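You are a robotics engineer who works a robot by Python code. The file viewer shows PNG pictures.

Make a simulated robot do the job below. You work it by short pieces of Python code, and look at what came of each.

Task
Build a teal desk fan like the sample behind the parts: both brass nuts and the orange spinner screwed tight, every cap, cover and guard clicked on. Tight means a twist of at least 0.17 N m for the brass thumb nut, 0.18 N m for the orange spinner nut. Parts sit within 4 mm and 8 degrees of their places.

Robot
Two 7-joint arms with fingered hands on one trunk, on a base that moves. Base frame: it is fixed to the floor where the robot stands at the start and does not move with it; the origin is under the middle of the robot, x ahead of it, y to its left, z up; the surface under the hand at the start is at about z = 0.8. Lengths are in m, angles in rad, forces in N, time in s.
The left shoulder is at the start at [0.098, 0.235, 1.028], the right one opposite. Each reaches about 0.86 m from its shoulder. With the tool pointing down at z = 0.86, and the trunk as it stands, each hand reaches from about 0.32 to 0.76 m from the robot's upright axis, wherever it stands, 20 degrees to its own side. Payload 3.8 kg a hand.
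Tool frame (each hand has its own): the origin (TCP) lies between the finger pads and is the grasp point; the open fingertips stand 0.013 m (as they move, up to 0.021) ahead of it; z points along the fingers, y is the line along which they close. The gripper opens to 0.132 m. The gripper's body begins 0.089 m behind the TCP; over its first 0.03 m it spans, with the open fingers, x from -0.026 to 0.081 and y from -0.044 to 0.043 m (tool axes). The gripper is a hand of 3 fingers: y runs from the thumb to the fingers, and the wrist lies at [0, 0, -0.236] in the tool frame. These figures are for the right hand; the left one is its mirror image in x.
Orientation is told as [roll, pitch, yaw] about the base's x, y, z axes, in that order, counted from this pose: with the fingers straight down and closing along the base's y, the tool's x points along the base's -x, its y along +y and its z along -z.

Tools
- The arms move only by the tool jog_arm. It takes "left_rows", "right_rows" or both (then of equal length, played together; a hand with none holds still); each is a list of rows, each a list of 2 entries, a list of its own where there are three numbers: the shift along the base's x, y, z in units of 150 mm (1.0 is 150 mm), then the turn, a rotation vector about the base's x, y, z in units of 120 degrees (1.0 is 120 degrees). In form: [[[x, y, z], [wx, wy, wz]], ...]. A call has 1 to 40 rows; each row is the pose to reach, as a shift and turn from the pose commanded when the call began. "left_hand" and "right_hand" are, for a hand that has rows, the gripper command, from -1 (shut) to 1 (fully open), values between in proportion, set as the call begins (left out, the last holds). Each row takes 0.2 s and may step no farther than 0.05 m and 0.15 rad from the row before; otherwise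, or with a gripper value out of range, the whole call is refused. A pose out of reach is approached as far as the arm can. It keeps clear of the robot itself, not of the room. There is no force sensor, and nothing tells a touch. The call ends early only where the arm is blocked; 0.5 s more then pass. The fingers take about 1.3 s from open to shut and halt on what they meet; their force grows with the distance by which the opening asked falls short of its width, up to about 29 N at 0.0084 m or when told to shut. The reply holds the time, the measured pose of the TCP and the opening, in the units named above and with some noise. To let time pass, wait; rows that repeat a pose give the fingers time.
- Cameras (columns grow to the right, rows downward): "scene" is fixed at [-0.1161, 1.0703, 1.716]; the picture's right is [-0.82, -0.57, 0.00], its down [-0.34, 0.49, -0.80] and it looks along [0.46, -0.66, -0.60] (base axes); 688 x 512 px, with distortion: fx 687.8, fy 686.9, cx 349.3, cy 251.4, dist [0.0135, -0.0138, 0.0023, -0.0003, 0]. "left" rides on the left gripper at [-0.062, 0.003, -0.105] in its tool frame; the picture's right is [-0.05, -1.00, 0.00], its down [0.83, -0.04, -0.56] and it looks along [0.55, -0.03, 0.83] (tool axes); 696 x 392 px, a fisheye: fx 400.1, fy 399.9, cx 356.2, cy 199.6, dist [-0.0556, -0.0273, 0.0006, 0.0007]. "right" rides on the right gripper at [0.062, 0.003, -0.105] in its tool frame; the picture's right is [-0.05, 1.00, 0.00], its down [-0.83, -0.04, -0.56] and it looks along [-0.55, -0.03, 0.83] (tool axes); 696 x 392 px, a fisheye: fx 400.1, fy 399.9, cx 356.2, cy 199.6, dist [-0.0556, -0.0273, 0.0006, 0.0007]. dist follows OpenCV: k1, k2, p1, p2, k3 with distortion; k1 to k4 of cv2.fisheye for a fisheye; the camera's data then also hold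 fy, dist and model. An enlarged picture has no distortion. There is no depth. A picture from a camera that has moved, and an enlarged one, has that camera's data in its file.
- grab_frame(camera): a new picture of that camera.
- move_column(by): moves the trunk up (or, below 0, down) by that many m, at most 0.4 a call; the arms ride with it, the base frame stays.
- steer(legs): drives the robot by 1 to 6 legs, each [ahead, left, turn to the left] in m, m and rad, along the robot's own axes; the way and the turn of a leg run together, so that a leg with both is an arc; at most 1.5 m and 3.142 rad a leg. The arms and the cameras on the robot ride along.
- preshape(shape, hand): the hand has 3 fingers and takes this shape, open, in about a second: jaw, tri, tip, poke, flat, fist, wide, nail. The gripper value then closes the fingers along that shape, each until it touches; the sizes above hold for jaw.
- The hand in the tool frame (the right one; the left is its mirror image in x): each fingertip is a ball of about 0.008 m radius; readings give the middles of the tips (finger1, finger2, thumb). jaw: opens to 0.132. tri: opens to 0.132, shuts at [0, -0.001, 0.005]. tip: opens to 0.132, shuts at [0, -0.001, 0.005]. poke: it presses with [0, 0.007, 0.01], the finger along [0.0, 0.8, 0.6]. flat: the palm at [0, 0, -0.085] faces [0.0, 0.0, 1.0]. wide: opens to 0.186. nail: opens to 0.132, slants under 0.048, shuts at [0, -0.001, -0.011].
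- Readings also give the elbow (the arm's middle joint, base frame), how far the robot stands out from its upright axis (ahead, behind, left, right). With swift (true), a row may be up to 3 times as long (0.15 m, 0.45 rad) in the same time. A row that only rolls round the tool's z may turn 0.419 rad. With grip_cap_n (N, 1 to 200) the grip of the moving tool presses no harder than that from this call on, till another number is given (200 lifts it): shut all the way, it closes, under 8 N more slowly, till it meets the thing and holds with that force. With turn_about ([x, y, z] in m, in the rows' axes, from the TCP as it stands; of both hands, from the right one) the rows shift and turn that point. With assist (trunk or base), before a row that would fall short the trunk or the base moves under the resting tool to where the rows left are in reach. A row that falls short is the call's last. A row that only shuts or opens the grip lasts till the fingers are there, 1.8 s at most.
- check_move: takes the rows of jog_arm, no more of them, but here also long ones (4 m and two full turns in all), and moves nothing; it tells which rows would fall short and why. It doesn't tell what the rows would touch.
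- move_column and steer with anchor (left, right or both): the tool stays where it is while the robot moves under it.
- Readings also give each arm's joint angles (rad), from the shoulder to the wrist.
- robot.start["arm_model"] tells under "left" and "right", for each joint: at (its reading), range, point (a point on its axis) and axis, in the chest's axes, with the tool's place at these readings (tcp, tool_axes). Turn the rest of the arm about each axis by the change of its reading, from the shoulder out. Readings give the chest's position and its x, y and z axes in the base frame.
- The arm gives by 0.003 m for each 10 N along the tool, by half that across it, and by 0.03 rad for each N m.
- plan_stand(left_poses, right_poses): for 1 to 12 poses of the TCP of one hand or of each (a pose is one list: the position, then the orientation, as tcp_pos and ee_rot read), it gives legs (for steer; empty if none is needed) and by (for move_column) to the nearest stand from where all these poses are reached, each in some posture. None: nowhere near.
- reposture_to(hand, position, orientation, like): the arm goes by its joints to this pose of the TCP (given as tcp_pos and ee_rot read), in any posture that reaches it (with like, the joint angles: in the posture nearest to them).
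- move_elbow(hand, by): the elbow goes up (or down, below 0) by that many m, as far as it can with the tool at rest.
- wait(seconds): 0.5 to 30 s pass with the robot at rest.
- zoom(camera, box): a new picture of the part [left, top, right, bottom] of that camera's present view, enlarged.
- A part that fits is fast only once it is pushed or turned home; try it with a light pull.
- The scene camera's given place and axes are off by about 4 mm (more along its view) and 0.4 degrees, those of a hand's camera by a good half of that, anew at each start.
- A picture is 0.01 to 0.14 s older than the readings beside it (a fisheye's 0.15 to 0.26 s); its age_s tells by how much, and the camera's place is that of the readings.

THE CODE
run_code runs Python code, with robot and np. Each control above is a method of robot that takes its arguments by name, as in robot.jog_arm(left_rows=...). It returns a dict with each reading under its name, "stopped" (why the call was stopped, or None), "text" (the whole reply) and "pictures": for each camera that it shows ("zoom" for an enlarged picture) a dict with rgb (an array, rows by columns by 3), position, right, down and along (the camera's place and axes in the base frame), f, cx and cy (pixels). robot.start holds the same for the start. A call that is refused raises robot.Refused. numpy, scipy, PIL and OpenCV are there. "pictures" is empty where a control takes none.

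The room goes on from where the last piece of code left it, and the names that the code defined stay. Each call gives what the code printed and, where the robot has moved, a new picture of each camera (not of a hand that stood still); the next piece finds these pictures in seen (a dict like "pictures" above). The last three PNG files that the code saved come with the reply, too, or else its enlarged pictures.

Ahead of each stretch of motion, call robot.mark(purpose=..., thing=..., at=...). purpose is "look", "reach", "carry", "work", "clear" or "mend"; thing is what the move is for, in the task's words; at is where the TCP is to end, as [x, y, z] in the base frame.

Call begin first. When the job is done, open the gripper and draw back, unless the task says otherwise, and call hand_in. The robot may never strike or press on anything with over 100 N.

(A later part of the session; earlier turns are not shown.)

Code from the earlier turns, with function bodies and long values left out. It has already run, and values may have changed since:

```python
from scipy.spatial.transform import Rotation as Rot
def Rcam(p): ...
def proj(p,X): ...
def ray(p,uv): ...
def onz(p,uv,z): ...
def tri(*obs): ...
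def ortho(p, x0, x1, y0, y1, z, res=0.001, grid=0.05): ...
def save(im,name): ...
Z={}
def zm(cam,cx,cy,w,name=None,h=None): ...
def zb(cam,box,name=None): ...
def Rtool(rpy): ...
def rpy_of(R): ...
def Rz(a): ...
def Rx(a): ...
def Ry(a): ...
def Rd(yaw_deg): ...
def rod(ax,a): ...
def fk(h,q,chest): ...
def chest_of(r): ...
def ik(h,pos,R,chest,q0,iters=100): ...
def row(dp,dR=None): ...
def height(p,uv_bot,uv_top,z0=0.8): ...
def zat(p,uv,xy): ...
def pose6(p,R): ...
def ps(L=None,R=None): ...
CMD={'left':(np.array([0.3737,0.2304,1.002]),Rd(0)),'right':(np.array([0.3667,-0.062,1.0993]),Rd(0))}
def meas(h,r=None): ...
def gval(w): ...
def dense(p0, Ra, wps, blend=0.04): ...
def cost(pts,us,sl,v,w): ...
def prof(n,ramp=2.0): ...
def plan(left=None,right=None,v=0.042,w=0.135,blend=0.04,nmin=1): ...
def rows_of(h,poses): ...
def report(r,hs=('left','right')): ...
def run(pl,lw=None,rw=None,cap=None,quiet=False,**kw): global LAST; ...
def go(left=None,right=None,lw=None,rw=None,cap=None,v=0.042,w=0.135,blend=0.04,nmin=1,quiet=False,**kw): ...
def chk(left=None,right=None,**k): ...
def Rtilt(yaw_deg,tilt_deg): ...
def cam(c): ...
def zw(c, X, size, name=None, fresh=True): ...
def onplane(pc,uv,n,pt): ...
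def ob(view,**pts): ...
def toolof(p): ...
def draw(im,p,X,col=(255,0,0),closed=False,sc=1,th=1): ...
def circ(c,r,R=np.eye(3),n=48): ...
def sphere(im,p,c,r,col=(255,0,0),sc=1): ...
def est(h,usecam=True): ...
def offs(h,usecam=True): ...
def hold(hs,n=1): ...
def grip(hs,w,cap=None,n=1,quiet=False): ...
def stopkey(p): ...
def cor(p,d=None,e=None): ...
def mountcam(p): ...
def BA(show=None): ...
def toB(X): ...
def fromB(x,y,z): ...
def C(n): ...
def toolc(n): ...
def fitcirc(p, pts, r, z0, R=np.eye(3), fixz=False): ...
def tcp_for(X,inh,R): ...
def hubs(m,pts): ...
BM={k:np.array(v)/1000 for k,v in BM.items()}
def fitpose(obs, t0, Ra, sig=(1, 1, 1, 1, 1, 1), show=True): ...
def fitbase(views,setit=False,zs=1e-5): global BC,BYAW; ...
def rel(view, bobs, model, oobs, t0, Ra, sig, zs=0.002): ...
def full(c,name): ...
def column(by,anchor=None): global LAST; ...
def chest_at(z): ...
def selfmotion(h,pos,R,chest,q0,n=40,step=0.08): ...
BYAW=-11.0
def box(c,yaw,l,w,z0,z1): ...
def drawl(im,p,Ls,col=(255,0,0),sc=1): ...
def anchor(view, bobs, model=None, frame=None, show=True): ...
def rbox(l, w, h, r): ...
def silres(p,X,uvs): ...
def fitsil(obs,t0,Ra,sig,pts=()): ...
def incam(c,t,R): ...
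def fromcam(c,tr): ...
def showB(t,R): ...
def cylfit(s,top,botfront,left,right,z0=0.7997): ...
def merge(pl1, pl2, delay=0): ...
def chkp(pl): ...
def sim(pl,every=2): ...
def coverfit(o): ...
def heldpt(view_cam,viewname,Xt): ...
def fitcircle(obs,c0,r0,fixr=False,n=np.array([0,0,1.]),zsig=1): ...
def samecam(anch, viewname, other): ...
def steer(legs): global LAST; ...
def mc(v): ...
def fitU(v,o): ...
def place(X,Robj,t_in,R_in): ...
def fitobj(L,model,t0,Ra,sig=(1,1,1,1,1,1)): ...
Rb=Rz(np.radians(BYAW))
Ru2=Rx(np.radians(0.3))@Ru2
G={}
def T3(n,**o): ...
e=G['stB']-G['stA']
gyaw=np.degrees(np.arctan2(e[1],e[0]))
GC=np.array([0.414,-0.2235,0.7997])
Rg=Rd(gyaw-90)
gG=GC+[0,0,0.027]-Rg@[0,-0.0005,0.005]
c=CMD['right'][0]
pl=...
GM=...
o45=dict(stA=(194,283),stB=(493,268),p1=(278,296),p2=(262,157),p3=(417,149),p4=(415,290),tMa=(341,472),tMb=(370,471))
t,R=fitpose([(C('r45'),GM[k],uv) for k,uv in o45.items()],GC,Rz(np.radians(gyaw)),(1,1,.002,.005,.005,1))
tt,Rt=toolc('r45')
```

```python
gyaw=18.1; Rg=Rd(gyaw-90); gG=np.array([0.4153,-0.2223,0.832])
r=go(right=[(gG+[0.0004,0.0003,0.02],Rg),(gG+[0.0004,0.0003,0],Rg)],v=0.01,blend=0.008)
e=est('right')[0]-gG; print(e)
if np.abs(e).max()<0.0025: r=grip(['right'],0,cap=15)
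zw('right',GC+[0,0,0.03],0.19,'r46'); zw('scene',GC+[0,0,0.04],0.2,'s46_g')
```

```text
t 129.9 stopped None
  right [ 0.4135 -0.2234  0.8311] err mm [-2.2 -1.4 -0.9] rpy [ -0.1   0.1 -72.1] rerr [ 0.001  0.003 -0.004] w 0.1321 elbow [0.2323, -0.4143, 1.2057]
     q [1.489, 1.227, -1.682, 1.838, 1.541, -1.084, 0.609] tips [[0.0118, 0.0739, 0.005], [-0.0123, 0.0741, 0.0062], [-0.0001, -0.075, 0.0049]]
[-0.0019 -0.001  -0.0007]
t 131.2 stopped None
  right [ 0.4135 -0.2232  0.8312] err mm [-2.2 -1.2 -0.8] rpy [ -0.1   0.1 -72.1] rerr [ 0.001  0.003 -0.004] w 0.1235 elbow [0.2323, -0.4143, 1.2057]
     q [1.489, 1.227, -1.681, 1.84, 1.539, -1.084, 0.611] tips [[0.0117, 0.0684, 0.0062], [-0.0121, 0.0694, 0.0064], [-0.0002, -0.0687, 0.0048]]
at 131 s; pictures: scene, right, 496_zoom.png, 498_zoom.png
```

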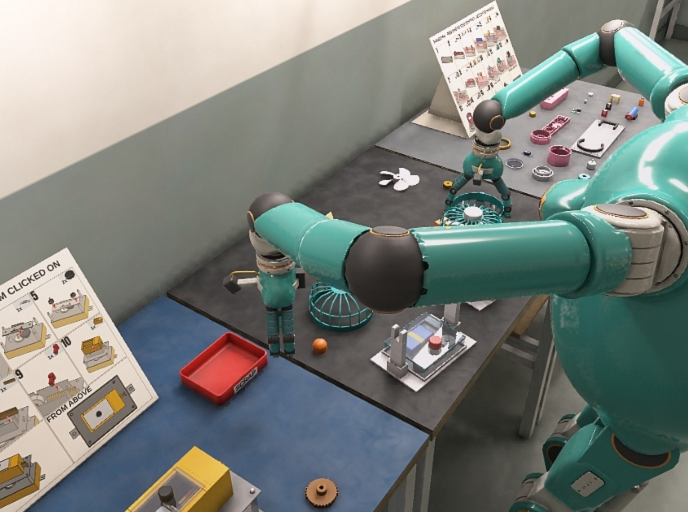

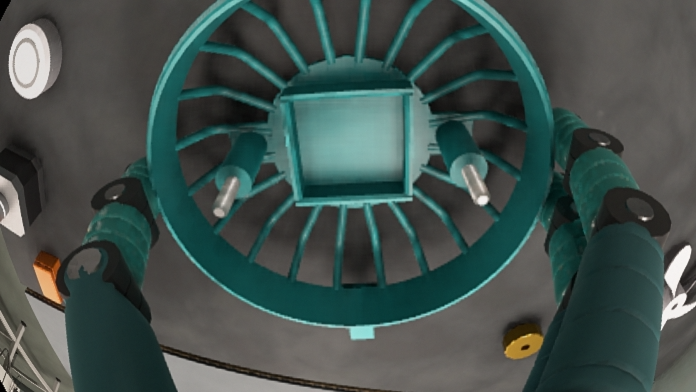

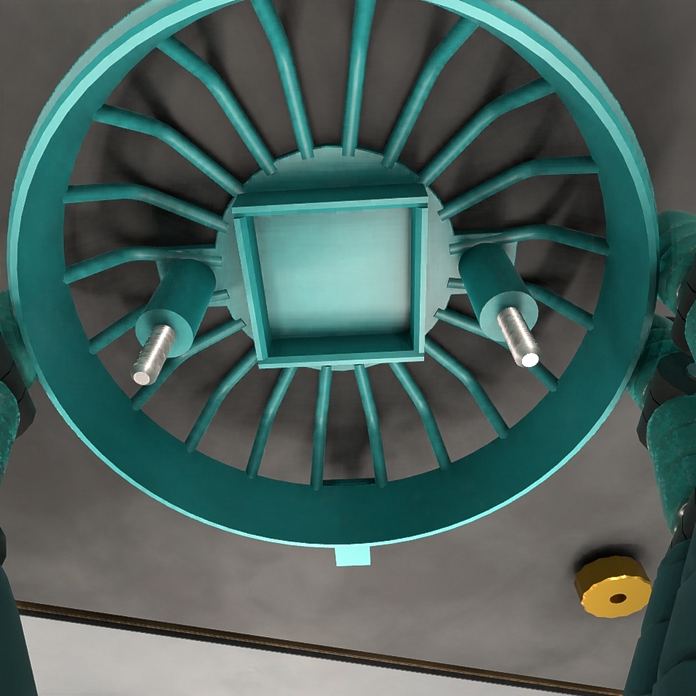

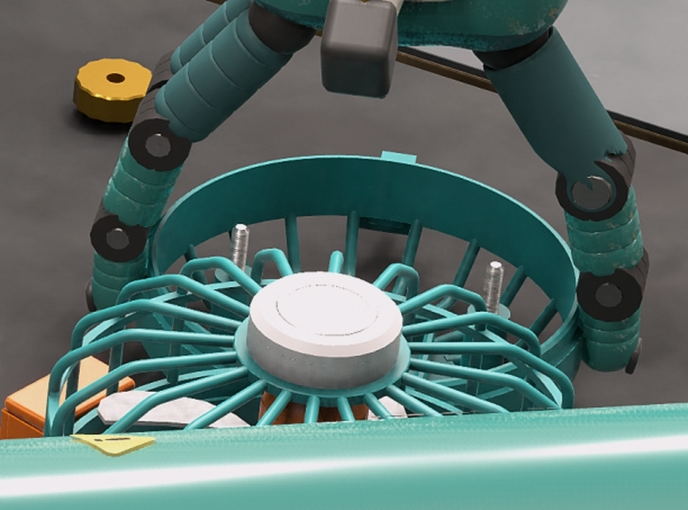

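```python
GM.update(stA=(-.0356,0,.0455),stB=(.0356,0,.0455),p1=(-.0207,-.0207,.0125),p2=(-.0207,.0207,.0125),p3=(.0207,.0207,.0125),p4=(.0207,-.0207,.0125),tMa=(-.005,-.084,.0268),tMb=(.005,-.084,.0268),tPa=(-.005,.084,.0268),tPb=(.005,.084,.0268))
o46=dict(stA=(142,378),stB=(530,359),p1=(258,368),p2=(232,211),p3=(428,200),p4=(424,361),tMa=(337,566),tMb=(371,565))
Rg0=Rg.T@Rz(np.radians(gyaw))
tG,RG=fitpose([(mc('r46'),GM[k],uv) for k,uv in o46.items()],np.array([0,0,0.0315]),Rg0,(1,1,.001,.01,.01,1)); print(np.degrees(Rot.from_matrix(Rg0.T@RG).as_rotvec()))
TG,Rg2=place(fromB(0,0,0.868),Rz(np.radians(BYAW)),tG,RG); print(TG,np.degrees(rpy_of(Rg2)))
robot.mark(purpose='carry',thing='teal rear guard onto the uprights',at=list(TG))
c=CMD['right'][0]
pl=plan(right=[(c+[0.005,-0.003,0.2],Rg),((0.40,-0.02,1.05),Rd(-85)),(TG+[0.01,0,0.135],Rg2),(TG+[0,0,0.04],Rg2)],blend=0.06); sim(pl,2); chkp(pl)
```

```text
fit [0.     0.0003 0.0317] rpy [180.   -0.2  89.6] res [2, 2, -2, 2, 2, -1, 1, -3, -1, -3, -1, -2, 0, 2, 0, 2]
[-0.0306  0.2098  0.3671]
[0.2948 0.2359 0.8997] [   0.2097    0.0313 -100.4704]
0  r [ 0.416 -0.222  0.842] el [ 0.23 -0.42  1.21] e0 gap 0.47
2  r [ 0.418 -0.223  0.914] el [ 0.22 -0.42  1.25] e0 gap 0.47
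4  r [ 0.419 -0.222  0.995] el [ 0.2  -0.42  1.28] e0 gap 0.47
6  r [ 0.414 -0.16   1.038] el [ 0.23 -0.39  1.3 ] e0 gap 0.47
8  r [ 0.406 -0.079  1.045] el [ 0.27 -0.34  1.31] e0 gap 0.46
10  r [0.391 0.001 1.048] el [ 0.29 -0.28  1.31] e0 gap 0.39
12  r [0.364 0.077 1.044] el [ 0.31 -0.21  1.32] e0 gap 0.32
14  r [0.335 0.154 1.04 ] el [ 0.31 -0.14  1.32] e0 gap 0.25
16  r [0.307 0.224 1.018] el [ 0.3  -0.07  1.31] e0 gap 0.20
18  r [0.296 0.236 0.95 ] el [ 0.3  -0.05  1.27] e0 gap 0.20
19  r [0.295 0.236 0.94 ] el [ 0.3  -0.05  1.27] e0 gap 0.21
{'right': [2.05, 0.12, -1.59, 1.47, 1.87, -1.23, 1.88]}
20 rows: every row is in reach
right fingertips at the last pose, as now bent (base frame): [[0.362, 0.234, 0.934], [0.359, 0.211, 0.934], [0.225, 0.248, 0.934]]
at 131 s; pictures: scene
```

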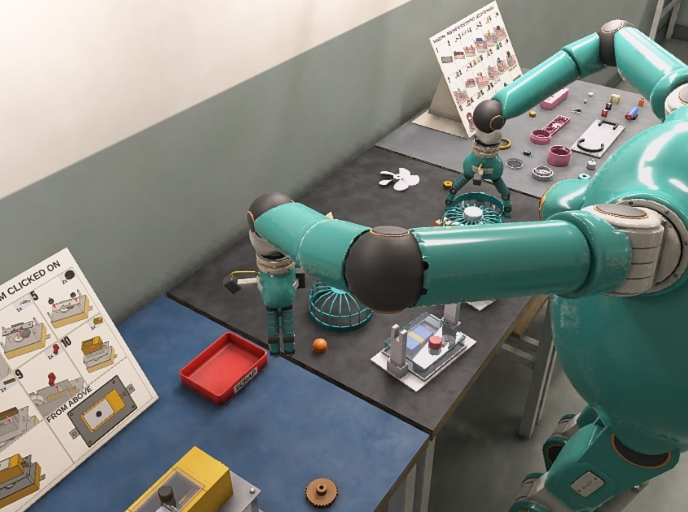

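```python
x=fitcircle([(C('s14_kn'),[(420,215),(500,262),(580,275),(660,269),(392,170)]),(C('r34_fg'),[(39,355),(60,290),(100,240),(170,195),(230,181)])],np.array([0.5,0.238,0.7997]),0.065,zsig=0.0002)
FG=x[:3].copy(); print('peg top',zat(C('r34_fg'),(269,402),FG),'hub',zat(C('r34_fg'),(263,396),FG),np.linalg.norm(onz(C('r34_fg'),(324,380),0.862)-onz(C('r34_fg'),(263,396),0.862)))
s=C('s14_kn')
print('cap foot',[onz(s,uv,0.7997) for uv in[(110,80),(186,118),(222,91)]],'skirt top',zat(s,(186,95),onz(s,(186,118),0.7997)))
print('top',tri((s,(164,54)),(C('l20') if False else C('s14_bat'),(276,451))) if False else '', tri((s,(164,54)),(cor(dict(Z['l16'])),(5,235))) if False else '')
zw('left',[0.61,0.2865,0.81],0.08,'l46_cap'); zw('scene',[0.61,0.2865,0.81],0.08,'s46_cap')
```

```text
circle [0.4892 0.2276 0.7997 0.0641] base mm [192.4  25.9 799.7] res [1, 0, -1, 0, 0, -1, 0, 0, 0, 0]
peg top [0.4888 0.2278 0.8642] hub [0.4885 0.228  0.8595] 0.020759233944095543
cap foot [array([0.6283, 0.2935, 0.7997]), array([0.5973, 0.2939, 0.7997]), array([0.5962, 0.2777, 0.7997])] skirt top [0.5968 0.2935 0.809 ]
top
at 131 s; pictures: 503_zoom.png, 505_zoom.png
```

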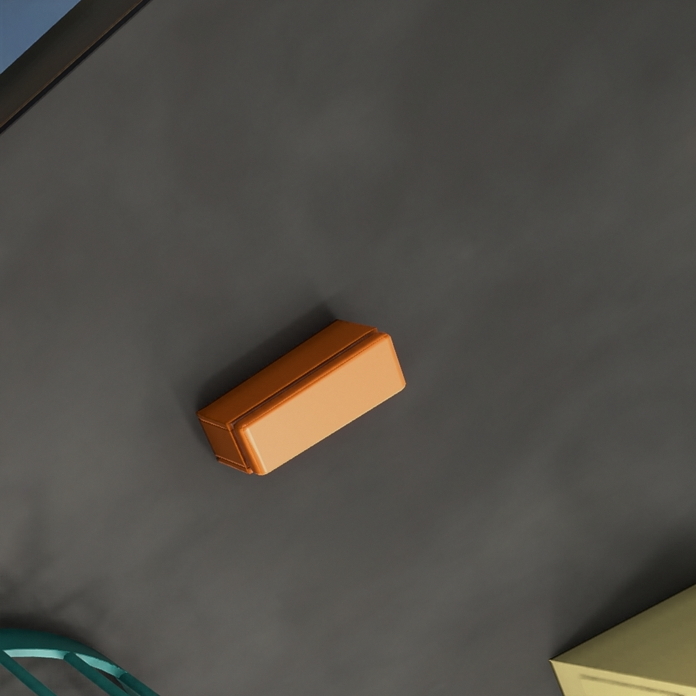

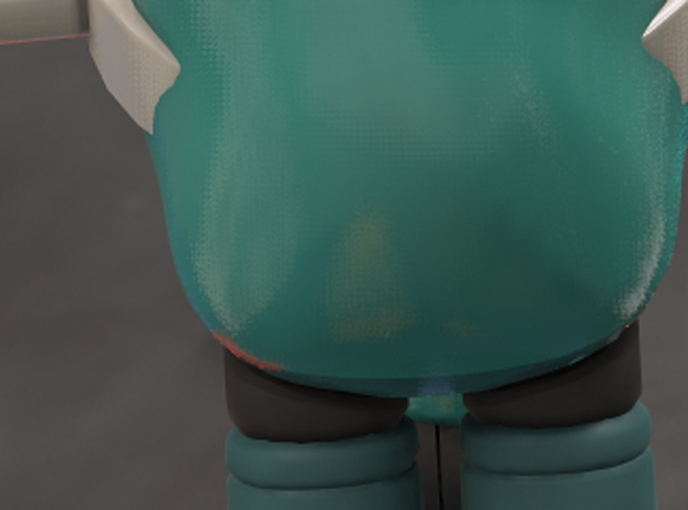

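```python
l=C('l46_cap'); print([onz(l,uv,0.7997) for uv in[(197,414),(337,320),(219,462)]])
CP=np.array([0.6123,0.2855,0.7997]); cpyaw=-1; Rc=Rd(cpyaw+90); gC=CP+[0,0,0.0092]-Rc@[0,0.0,0.005]
robot.mark(purpose='reach',thing='first orange cap',at=list(gC))
a=dict(left=[(gC+[-0.005,0.005,0.09],Rd(80)),(gC+[0,0,0.028],Rc)],blend=0.04)
chk(left=a['left']+[(gC,Rc)]); r=go(**a,lw=0.044)
zw('left',CP+[0,0,0.01],0.08,'l47'); zw('scene',CP+[0,0,0.01],0.1,'s47')
```

```text
[array([0.5973, 0.2897, 0.7997]), array([0.6284, 0.2886, 0.7997]), array([0.5966, 0.2726, 0.7997])]
10 rows: every row is in reach
left fingertips at the last pose, as now bent (base frame): [[0.579, 0.298, 0.808], [0.58, 0.274, 0.809], [0.646, 0.284, 0.81]]
t 133.6 stopped None
  left [0.6102 0.2866 0.8434] err mm [-2.1  1.1  1.5] rpy [ 0.2 -0.1 88.9] rerr [ 0.002  0.003 -0.002] w 0.0447 elbow [0.3291, 0.3494, 1.1526]
     q [1.559, 0.555, -1.618, 0.588, -1.302, 1.297, 0.298] tips [[-0.012, 0.0287, 0.0046], [0.012, 0.0299, 0.0055], [-0.0003, -0.0312, 0.0039]]
at 134 s; pictures: scene, left, 509_zoom.png, 511_zoom.png
```

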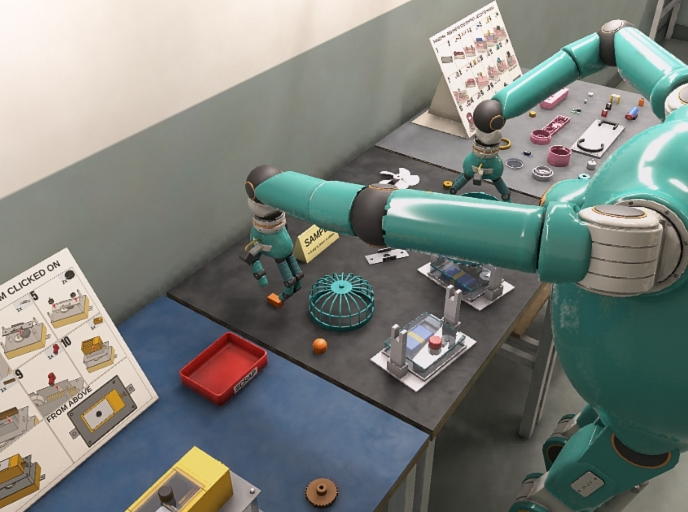

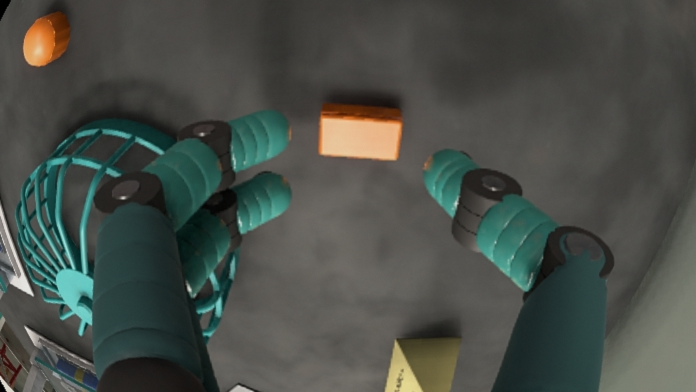

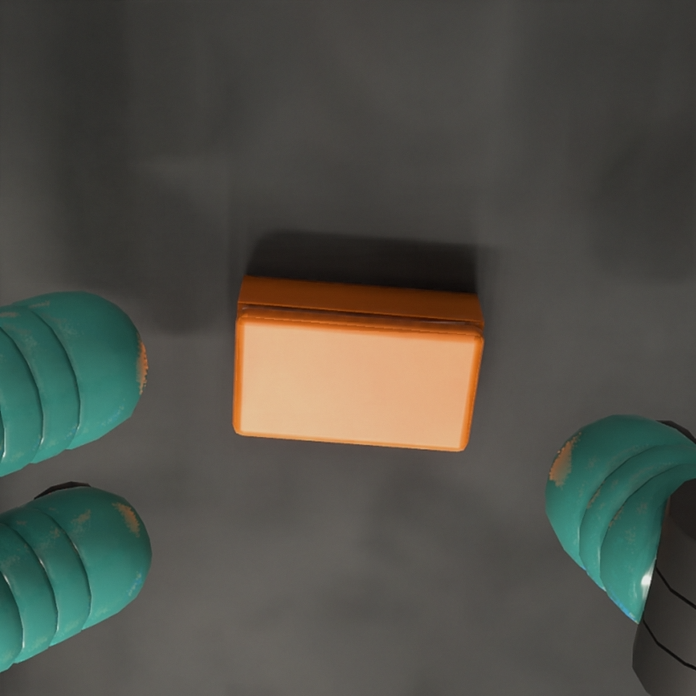

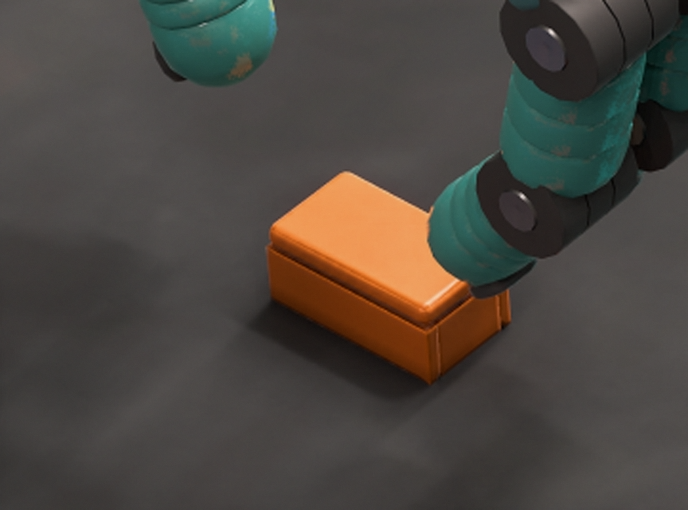

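```python
l=C('l47'); s=C('s47')
A,B=onz(l,(244,275),0.7997),onz(l,(480,294),0.7997); print(A,B,np.linalg.norm(A-B),zat(l,(238,305),A),zat(l,(483,325),B))
A2,B2,D2=onz(s,(431,384),0.7997),onz(s,(272,299),0.7997),onz(s,(511,322),0.7997); print(A2,B2,D2,zat(s,(430,328),A2),zat(s,(265,246),B2))
cpyaw=np.degrees(np.arctan2((B-A)[1],(B-A)[0])); CP=(A+B)/2+Rz(np.radians(cpyaw))@[0,-0.0085,0]; print(CP,cpyaw)
print([zat(l,(355,383),CP)],[np.round(Rz(-np.radians(cpyaw))@(onz(l,uv,0.8125)-CP)*1000,1) for uv in[(243,319),(476,336),(462,447),(240,432)]])
tt,Rt=toolc('l47'); e=est('left')[0]; print(tt,e)
Rc=Rd(cpyaw+90); gC=CP+(e-tt)*[1,1,0]+[0,0,0.0092]-Rc@[0,0.0,0.005]; print(gC)
r=go(left=[(gC+[0.0015,-0.001,-0.0013],Rc)],v=0.012); print(est('left')[0]-gC)
zw('left',CP+[0,0,0.01],0.08,'l48')
```

```text
[0.598  0.2938 0.7997] [0.6296 0.2923 0.7997] 0.031566028922455094 [0.5981 0.2938 0.8106] [0.629  0.2921 0.8102]
[0.5971 0.2944 0.7997] [0.628  0.2931 0.7997] [0.5962 0.2773 0.7997] [0.5967 0.2941 0.8103] [0.6282 0.2933 0.8098]
[0.6134 0.2846 0.7997] -2.694231591641033
[array([0.6131, 0.2846, 0.8124])] [array([-14.9,   7.5,  12.8]), array([14.2,  7.7, 12.8]), array([14.6, -7.9, 12.8]), array([-14.8,  -8.2,  12.8])]
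[0.6119 0.285  0.8424] [0.611  0.2859 0.843 ]
[0.6124 0.2854 0.8139]
t 134.9 stopped None
  left [0.6122 0.2835 0.8146] err mm [-1.7 -0.9  2. ] rpy [ 0.2 -0.2 86.9] rerr [ 0.003  0.003 -0.007] w 0.0446 elbow [0.3285, 0.3235, 1.1267]
     q [1.511, 0.457, -1.607, 0.417, -1.297, 1.281, 0.185] tips [[-0.012, 0.0287, 0.0046], [0.012, 0.0299, 0.0055], [-0.0003, -0.0312, 0.0039]]
[ 0.0003 -0.0026 -0.0001]
at 135 s; pictures: scene, left, 517_zoom.png
```

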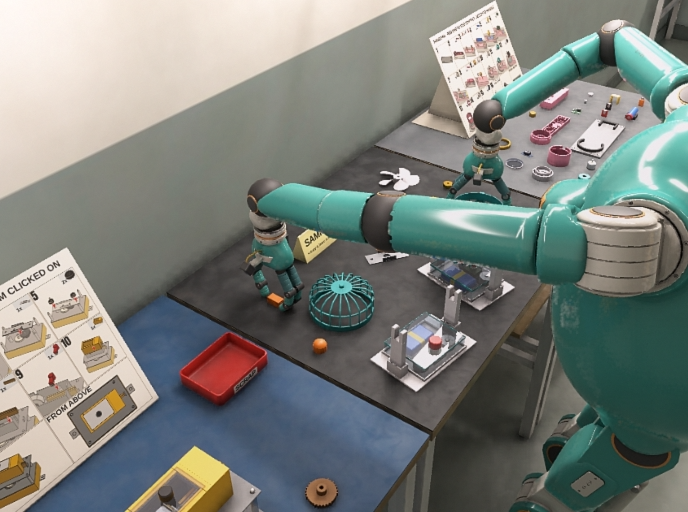

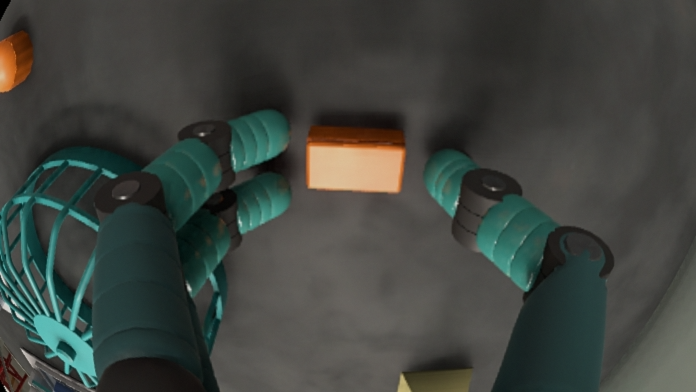

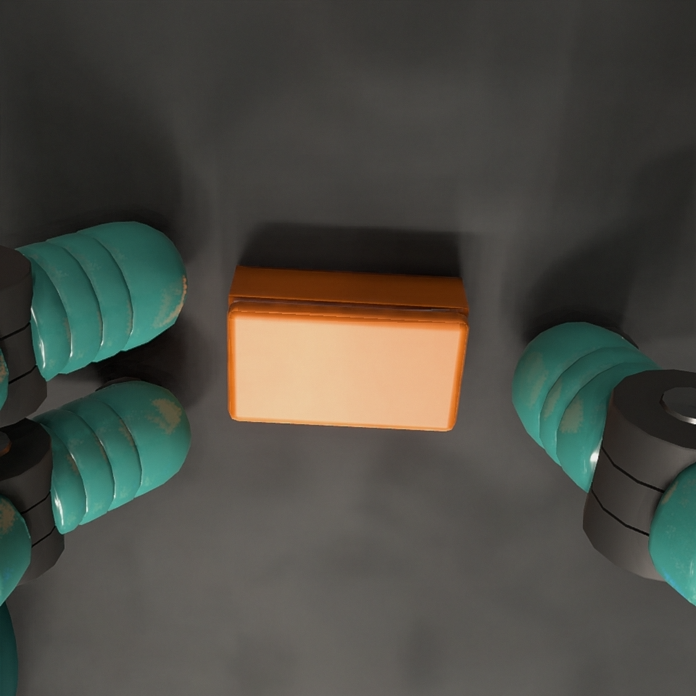

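```python
CM={'t1':(-.0146,.0078,.0128),'t2':(.0146,.0078,.0128),'t3':(.0146,-.0078,.0128),'t4':(-.0146,-.0078,.0128),'f1':(-.0157,.0085,0),'f2':(.0157,.0085,0),'f3':(.0157,-.0085,0),'f4':(-.0157,-.0085,0),'k1':(-.0157,.0085,.0106),'k2':(.0157,.0085,.0106)}
Rc0=Rc.T@Rz(np.radians(cpyaw))
t,R=fitpose([(mc('l48'),CM[k],uv) for k,uv in dict(t1=(236,317),t2=(461,326),t3=(450,428),t4=(235,417),f1=(236,266),f2=(461,277),k1=(228,302),k2=(469,313)).items()],np.array([0,0,0.0143]),Rc0,(1,1,.0005,.005,.005,1))
d=Rc@np.array([t[0],t[1]+0.0005,0]); print(d)
r=run({'left':[(CMD['left'][0]+d,Rc)]},quiet=True)
r=grip(['left'],0,cap=10)
zw('left',CP+[0,0,0.01],0.08,'l49'); zw('scene',CP+[0,0,0.01],0.1,'s49')
```

```text
fit [-0.0012  0.0005  0.015 ] rpy [-179.6   -0.   -90.2] res [-2, -2, 1, -1, -1, -1, 1, 1, -1, 2, 1, 2, -1, 0, 1, 0]
[-0.0009  0.0013  0.    ]
t 136.2 stopped None
  left [0.6128 0.2854 0.8144] err mm [-0.2 -0.2  1.8] rpy [ 0.1 -0.2 86.9] rerr [ 0.004  0.001 -0.007] w 0.0325 elbow [0.3268, 0.3269, 1.1303]
     q [1.511, 0.478, -1.611, 0.454, -1.3, 1.274, 0.201] tips [[-0.0122, 0.0239, 0.0044], [0.0118, 0.0239, 0.0048], [0.0009, -0.0248, 0.004]]
at 136 s; pictures: scene, left, 522_zoom.png, 524_zoom.png
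```

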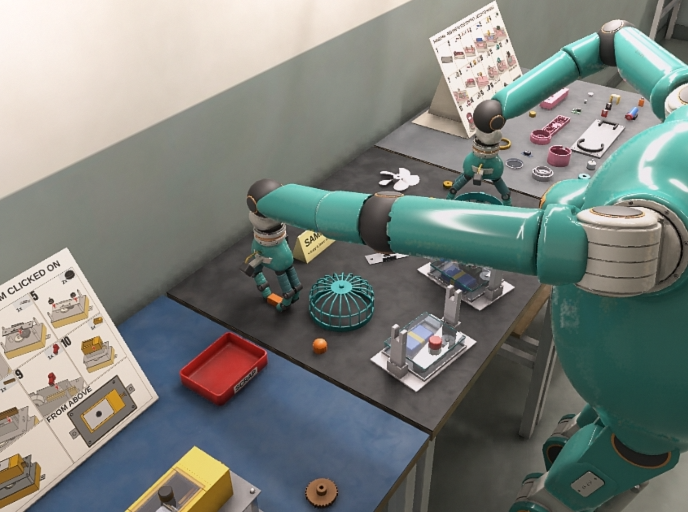

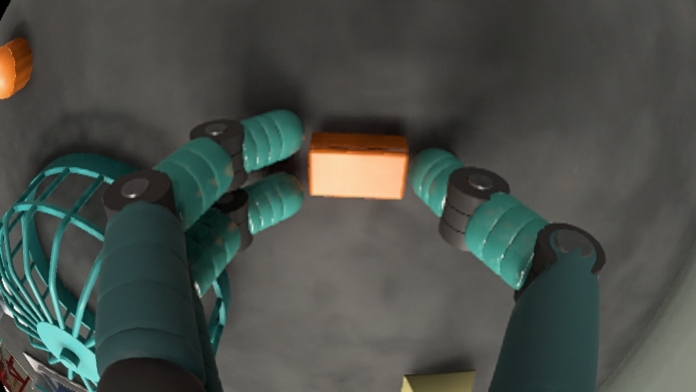

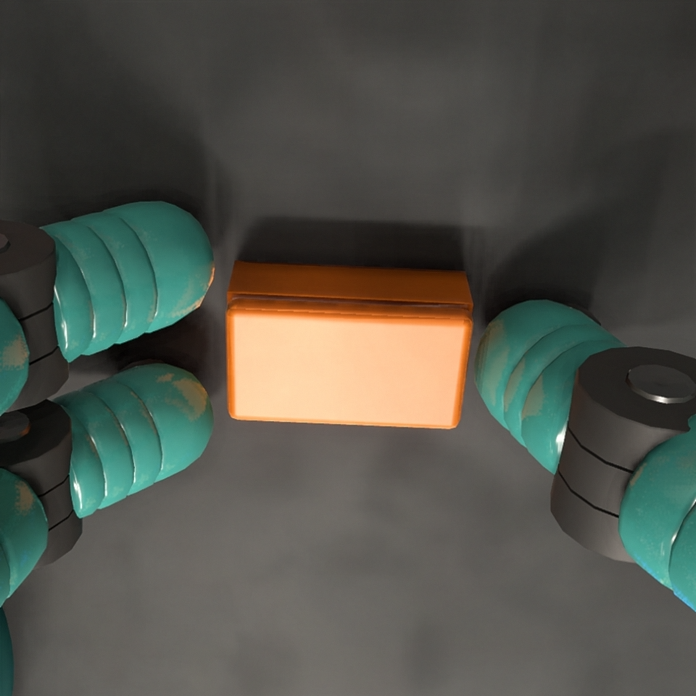

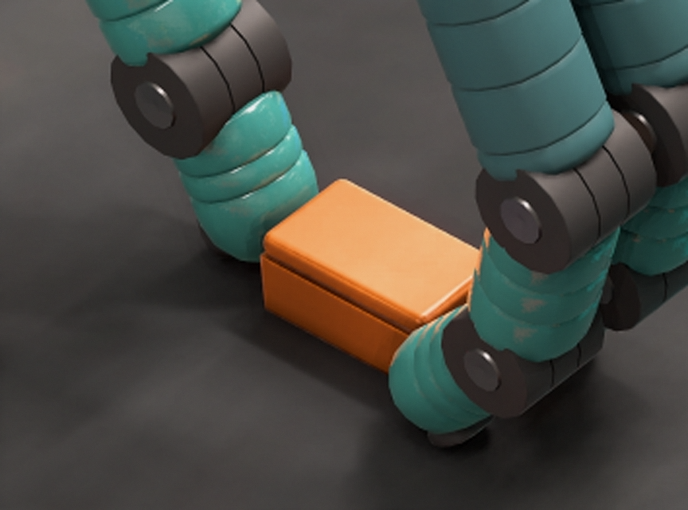

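```python
r=grip(['left'],0,cap=12,n=2)
zw('left',CP+[0,0,0.01],0.08,'l49'); zw('scene',CP+[0,0,0.01],0.1,'s49')
```

```text
t 137.2 stopped None
  left [0.6128 0.2855 0.8139] err mm [-0.2 -0.1  1.3] rpy [ 0.2 -0.2 86.9] rerr [ 0.004  0.003 -0.007] w 0.0286 elbow [0.3285, 0.3273, 1.1313]
     q [1.511, 0.475, -1.609, 0.447, -1.3, 1.276, 0.197] tips [[-0.0121, 0.0211, 0.0049], [0.0113, 0.022, 0.005], [-0.0004, -0.0205, 0.003]]
at 137 s; pictures: scene, 528_zoom.png, 530_zoom.png
```

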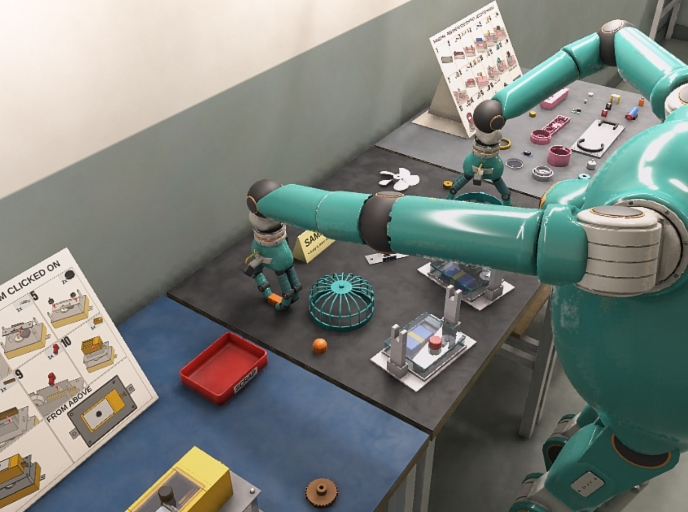

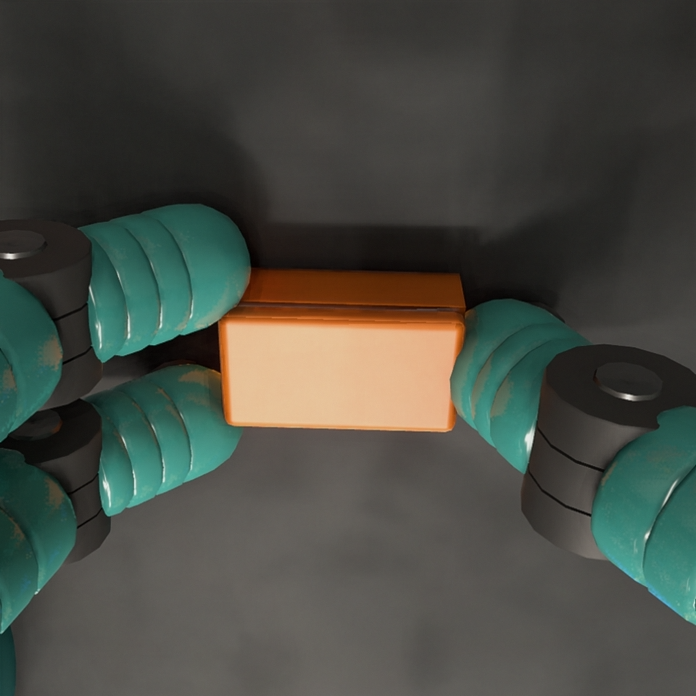

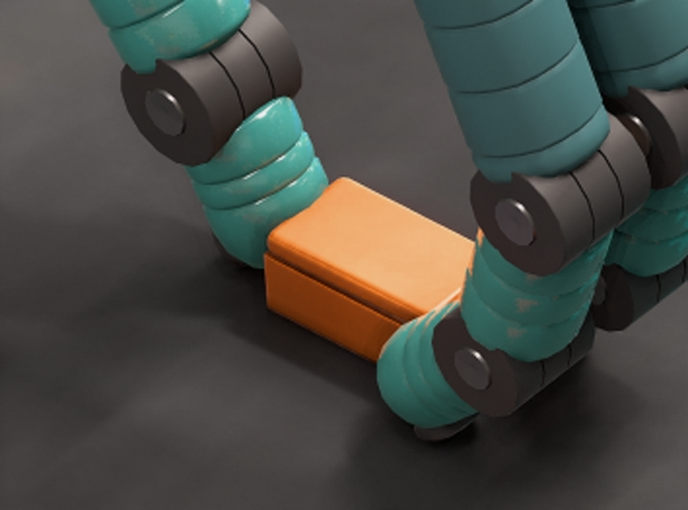

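```python
cL=CMD['left'][0]; cR=CMD['right'][0]
pL=plan(left=[(cL+[-0.004,0.002,0.08],Rc),((0.36,0.48,0.96),Rd(80))],blend=0.05)
pR=plan(right=[(cR+[0.005,-0.003,0.2],Rg),((0.40,-0.02,1.05),Rd(-85)),(TG+[0.01,0,0.135],Rg2),(TG+[0,0,0.04],Rg2)],blend=0.06)
pl=merge(pL,pR,0); sim(pl,3); chkp(pl)
robot.mark(purpose='carry',thing='teal rear guard onto the uprights',at=list(TG))
r=run(pl)
zw('right',fromB(0,-0.03,0.9),0.19,'r50'); zw('left',fromB(0,0.06,0.9),0.15,'l50'); zw('scene',fromB(0,0,0.89),0.22,'s50')
```

```text
0  l [0.612 0.286 0.822] el [0.33 0.33 1.14] e0 r [ 0.416 -0.222  0.842] el [ 0.23 -0.42  1.21] e0 gap 0.47
3  l [0.57  0.317 0.903] el [0.3  0.43 1.21] e0 r [ 0.419 -0.224  0.954] el [ 0.21 -0.42  1.26] e0 gap 0.47
6  l [0.48  0.387 0.927] el [0.23 0.53 1.25] e0 r [ 0.414 -0.16   1.038] el [ 0.23 -0.39  1.3 ] e0 gap 0.47
9  l [0.39  0.457 0.952] el [0.13 0.58 1.27] e0 r [ 0.4   -0.039  1.047] el [ 0.28 -0.31  1.31] e0 gap 0.43
12  l [0.36 0.48 0.96] el [0.1  0.6  1.28] e0 r [0.364 0.077 1.044] el [ 0.31 -0.21  1.32] e0 gap 0.33
15  l [0.36 0.48 0.96] el [0.1  0.6  1.28] e0 r [0.321 0.192 1.037] el [ 0.3  -0.1   1.32] e0 gap 0.22
18  l [0.36 0.48 0.96] el [0.1  0.6  1.28] e0 r [0.296 0.236 0.95 ] el [ 0.3  -0.05  1.27] e0 gap 0.18
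19  l [0.36 0.48 0.96] el [0.1  0.6  1.28] e0 r [0.295 0.236 0.94 ] el [ 0.3  -0.05  1.27] e0 gap 0.18
{'left': [1.65, 1.74, -1.66, 1.96, -1.38, 1.28, 0.34], 'right': [2.05, 0.12, -1.59, 1.47, 1.87, -1.23, 1.88]}
20 rows: every row is in reach
left fingertips at the last pose, as now bent (base frame): [[0.341, 0.495, 0.956], [0.336, 0.472, 0.956], [0.38, 0.476, 0.958]]
right fingertips at the last pose, as now bent (base frame): [[0.362, 0.234, 0.934], [0.359, 0.211, 0.934], [0.225, 0.248, 0.934]]
t 141.6 stopped None
  left [0.3596 0.4831 0.9637] err mm [-0.4  3.1  3.7] rpy [-0.1  0.  79.8] rerr [-0.    -0.001 -0.003] w 0.0267 elbow [0.0938, 0.5957, 1.2786]
     q [1.677, 1.756, -1.677, 1.965, -1.374, 1.281, 0.326] tips [[-0.0118, 0.0204, 0.0052], [0.0122, 0.0213, 0.0053], [0.0001, -0.0221, 0.0041]]
  right [0.2922 0.2354 0.9375] err mm [-2.6 -0.5 -2.2] rpy [   0.3   -0.1 -100.7] rerr [-0.003 -0.001 -0.004] w 0.1232 elbow [0.3013, -0.048, 1.2687]
     q [2.063, 0.113, -1.604, 1.478, 1.869, -1.218, 1.892] tips [[0.0117, 0.0684, 0.0062], [-0.0116, 0.0683, 0.0061], [-0.0002, -0.0687, 0.0048]]
at 142 s; pictures: scene, right, left, 535_zoom.png, 537_zoom.png, 539_zoom.png
```

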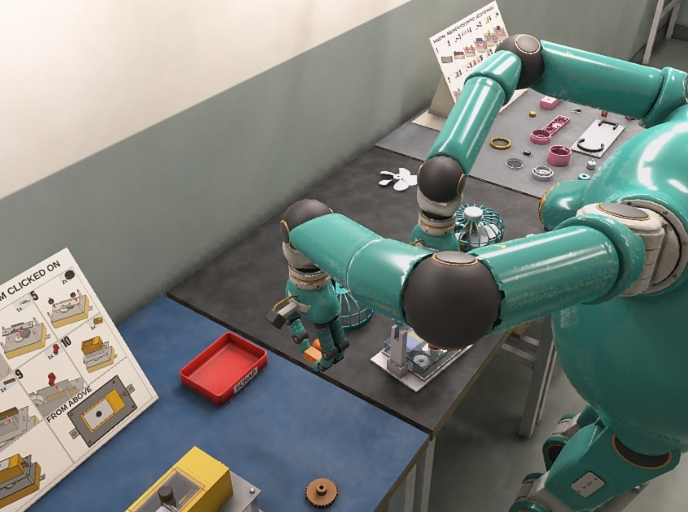

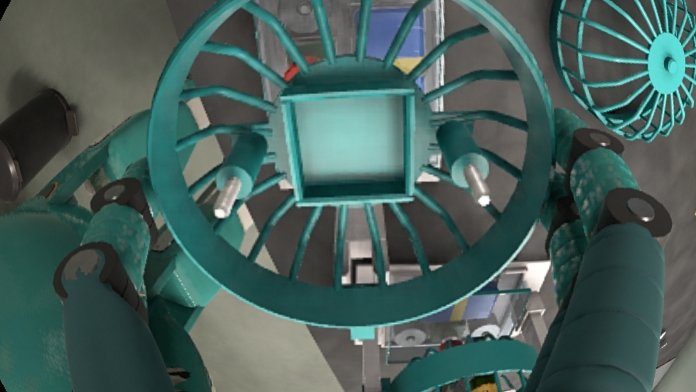

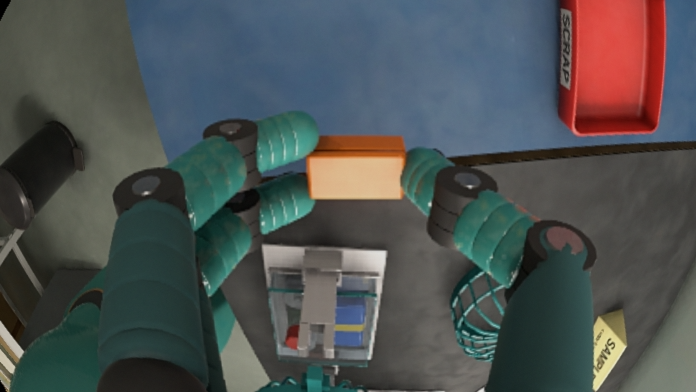

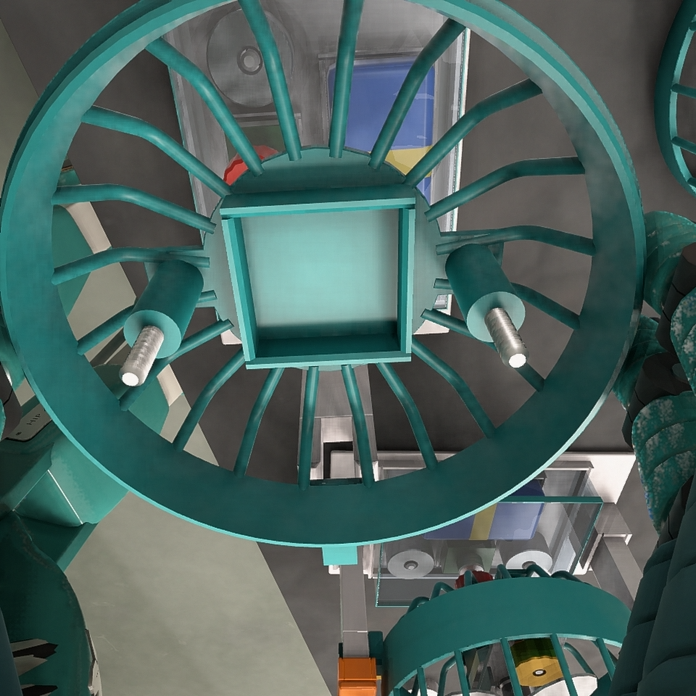

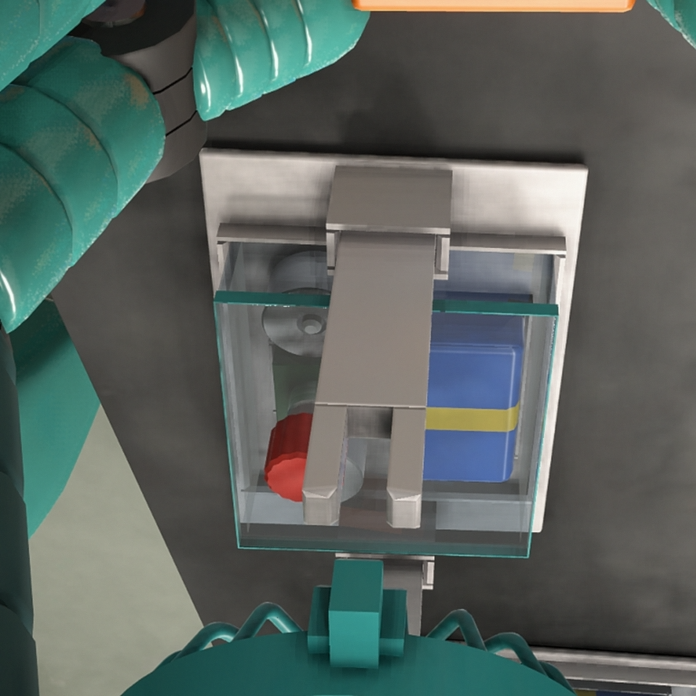

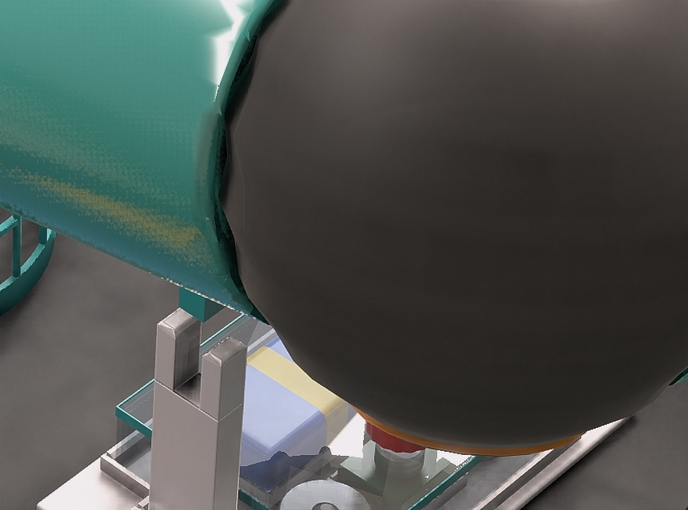

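```python
c1=anchor('l50',dict(sLb=(327,228),sLa=(451,232),rim3=(217,237),rim1=(567,251),cv3=(213,303),cv1=(559,313),cv4=(238,548),cv2=(531,557)))
print('fork L',toB(onz(c1,(315,405),0.8843))*1000,toB(onz(c1,(426,407),0.8843))*1000,'slot',toB(onz(c1,(348,406),0.8843))*1000,toB(onz(c1,(392,407),0.8843))*1000)
t,R=est('right'); og=t+R@tG; print('guard by readings',toB(og)*1000, Rot.from_matrix(Rb.T@R@RG).as_euler('xyz',degrees=True))
for uv,z in[((329,611),0.0268),((381,612),0.0268),((335,559),0.0163),((384,560),0.0163)]: print(toB(onz(c1,uv,og[2]+z))*1000)
zw('right',fromB(0,-0.0758,0.90),0.06,'r50b'); zw('right',fromB(0,0.0,0.83),0.15,'r50c',False); zw('left',fromB(0,-0.02,0.92),0.08,'l50b')
```

```text
l50 anchor [ 0.2  2.1 -2.  -0.2 -1.6  1.7] res [-1, -2, 0, -2, 0, 1, 0, 1, 1, 0, 0, 2, 2, 0, -1, -1]
fork L [-13.2714  82.0403 884.3   ] [ 12.6676  82.6896 884.3   ] slot [ -5.5696  82.0871 884.3   ] [  4.7159  82.2698 884.3   ]
guard by readings [ -2.1499  -1.6389 904.9211] [-0.1773 -0.1061 -0.2113]
[ -4.8231  78.223  931.7211]
[  5.738   78.4127 931.7211]
[ -4.7026  79.6196 921.2211]
[  5.5701  79.7984 921.2211]
at 142 s; pictures: 543_zoom.png, 544_zoom.png, 546_zoom.png
```

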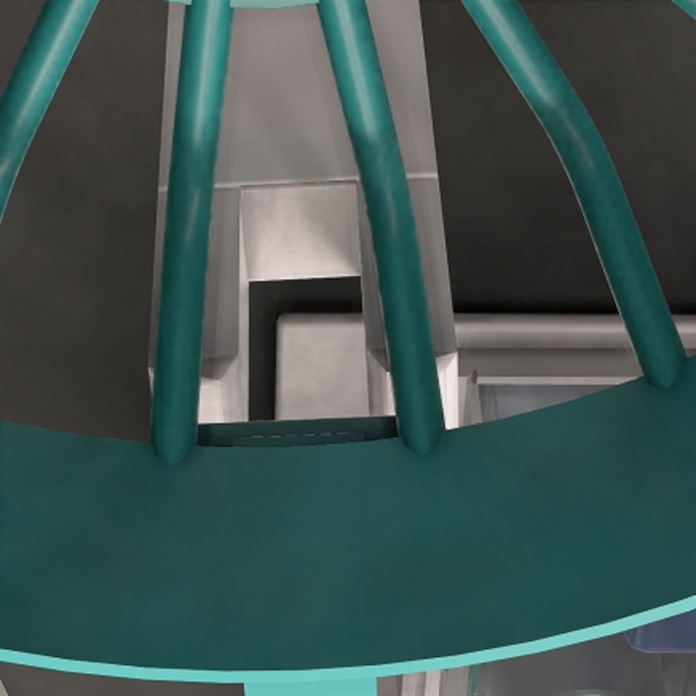

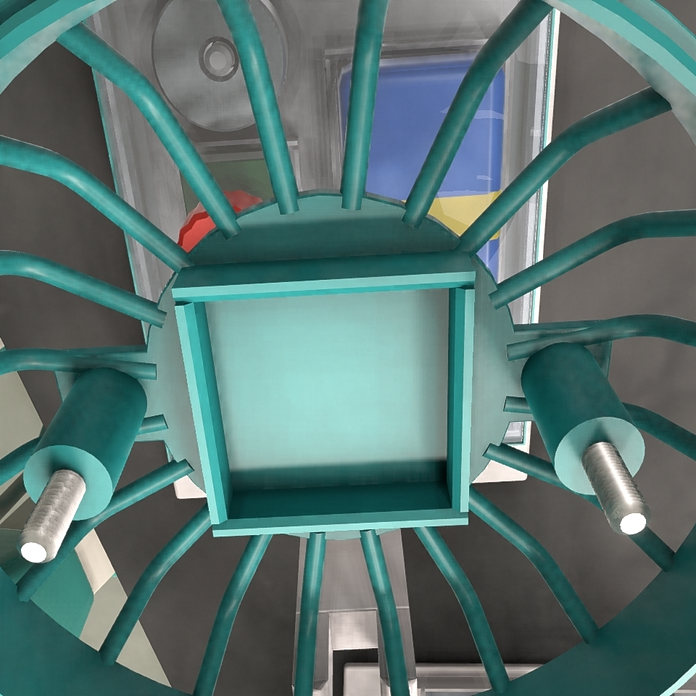

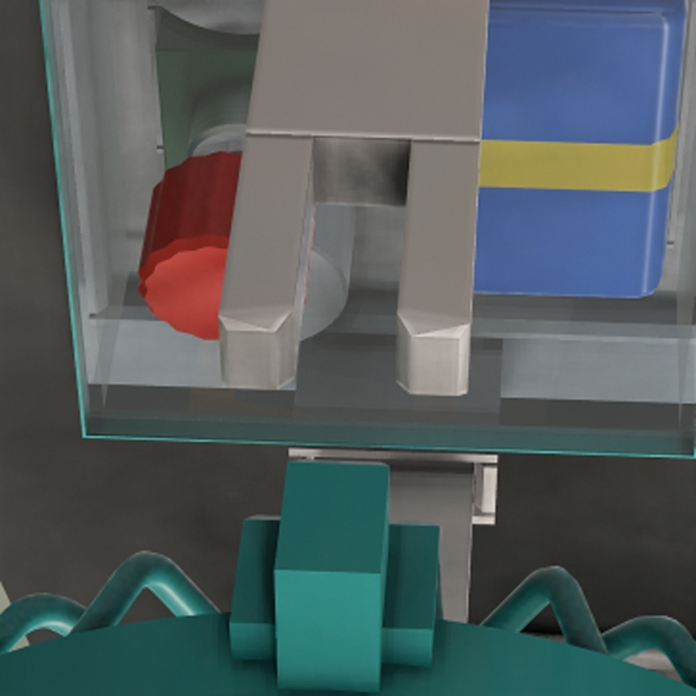

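```python
BM.update(pl1=np.array([.055,.0862,.804]),pl2=np.array([.055,-.0862,.804]),pl3=np.array([-.055,.0862,.804]),pl4=np.array([-.055,-.0862,.804]))
c2=anchor('r50c',dict(pegL=(217,57),pl4=(178,497),pl2=(526,479),bt3=(325,58)))
cb=samecam(c2,'r50c','r50b')
print('fork R inner',toB(onz(cb,(241,185),0.8843))*1000,toB(onz(cb,(358,180),0.8843))*1000,'outer',toB(onz(cb,(248,281),0.8843))*1000,toB(onz(cb,(361,276),0.8843))*1000)
t,R=fitobj([(c2,dict(stA=(33,552),stB=(633,523),p1=(212,537),p2=(173,288),p3=(476,272),p4=(469,525))),(cb,dict())],GM,og,Rb,(1,1,.0005,.005,.005,1))
print('tM',toB(t+R@[0,-0.08,0.02])*1000,'tP',toB(t+R@[0,0.08,0.02])*1000)
c3=anchor('s50',dict(rim1=(100,457),cv1=(115,407),pl1=(38,507)))
X,res=tri((c3,(203,320)),(c1,(335,559))); print(toB(X)*1000,res)
X,res=tri((c3,(179,305)),(c1,(384,560))); print(toB(X)*1000,res)
X,res=tri((c3,(217,421)),(c1,(315,405))); print('fork',toB(X)*1000,res)
```

```text
r50c anchor [1.8 0.8 0.9 0.5 0.6 3.6] res [2, 5, 0, 0, -1, 1, -1, -6]
fork R inner [ -4.9892 -68.82   884.3   ] [  5.7868 -68.8733 884.3   ] outer [ -5.0888 -80.6745 884.3   ] [  5.6679 -80.6904 884.3   ]
 fit [0.2951 0.2343 0.9071] rpy [ -0.9   0.  -10.3] res [1, 0, 0, 2, 2, -1, 1, 0, -2, -1, -2, -1]
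in base mm [  0.1  -1.5 907.1] rpy [-0.9  0.  -0.2]
tM [ -0.0915 -81.1965 928.419 ] tP [  0.3335  78.7814 925.7918]
s50 anchor [ 0.6 -0.8 -0.1 -0.  -0.  -3.3] res [0, 1, -1, 2, 1, -2]
[ -4.8671  80.8257 921.4187] [0.0005 0.0005]
[  5.2509  80.2387 920.7952] [0.0007 0.0007]
fork [-13.1508  81.6131 884.4448] [0.0004 0.0004]
at 142 s; pictures: none, as the robot has not moved
```

```python
p0=est('right')[0]; c=CMD['right'][0]+Rb@[-0.0005,0.0023,0]
r=run({'right':[(c+[0,0,-dz],Rg2) for dz in(0.002,0.005,0.0075)]}); print(est('right')[0]-p0)
zw('left',fromB(0,0.06,0.9),0.15,'l51'); zw('right',fromB(0,-0.0758,0.90),0.06,'r51b'); zw('scene',fromB(0,0,0.89),0.22,'s51')
```

```text
t 142.5 stopped None
  right [0.2929 0.238  0.9314] err mm [-1.8 -0.2 -0.8] rpy [   0.3   -0.1 -100.8] rerr [-0.002 -0.002 -0.005] w 0.1232 elbow [0.2974, -0.0439, 1.2645]
     q [2.054, 0.101, -1.609, 1.464, 1.862, -1.215, 1.89] tips [[0.0117, 0.0684, 0.0062], [-0.0116, 0.0683, 0.0061], [-0.0002, -0.0687, 0.0048]]
[ 0.0008  0.0023 -0.0051]
at 143 s; pictures: scene, right, 551_zoom.png, 553_zoom.png, 555_zoom.png
```

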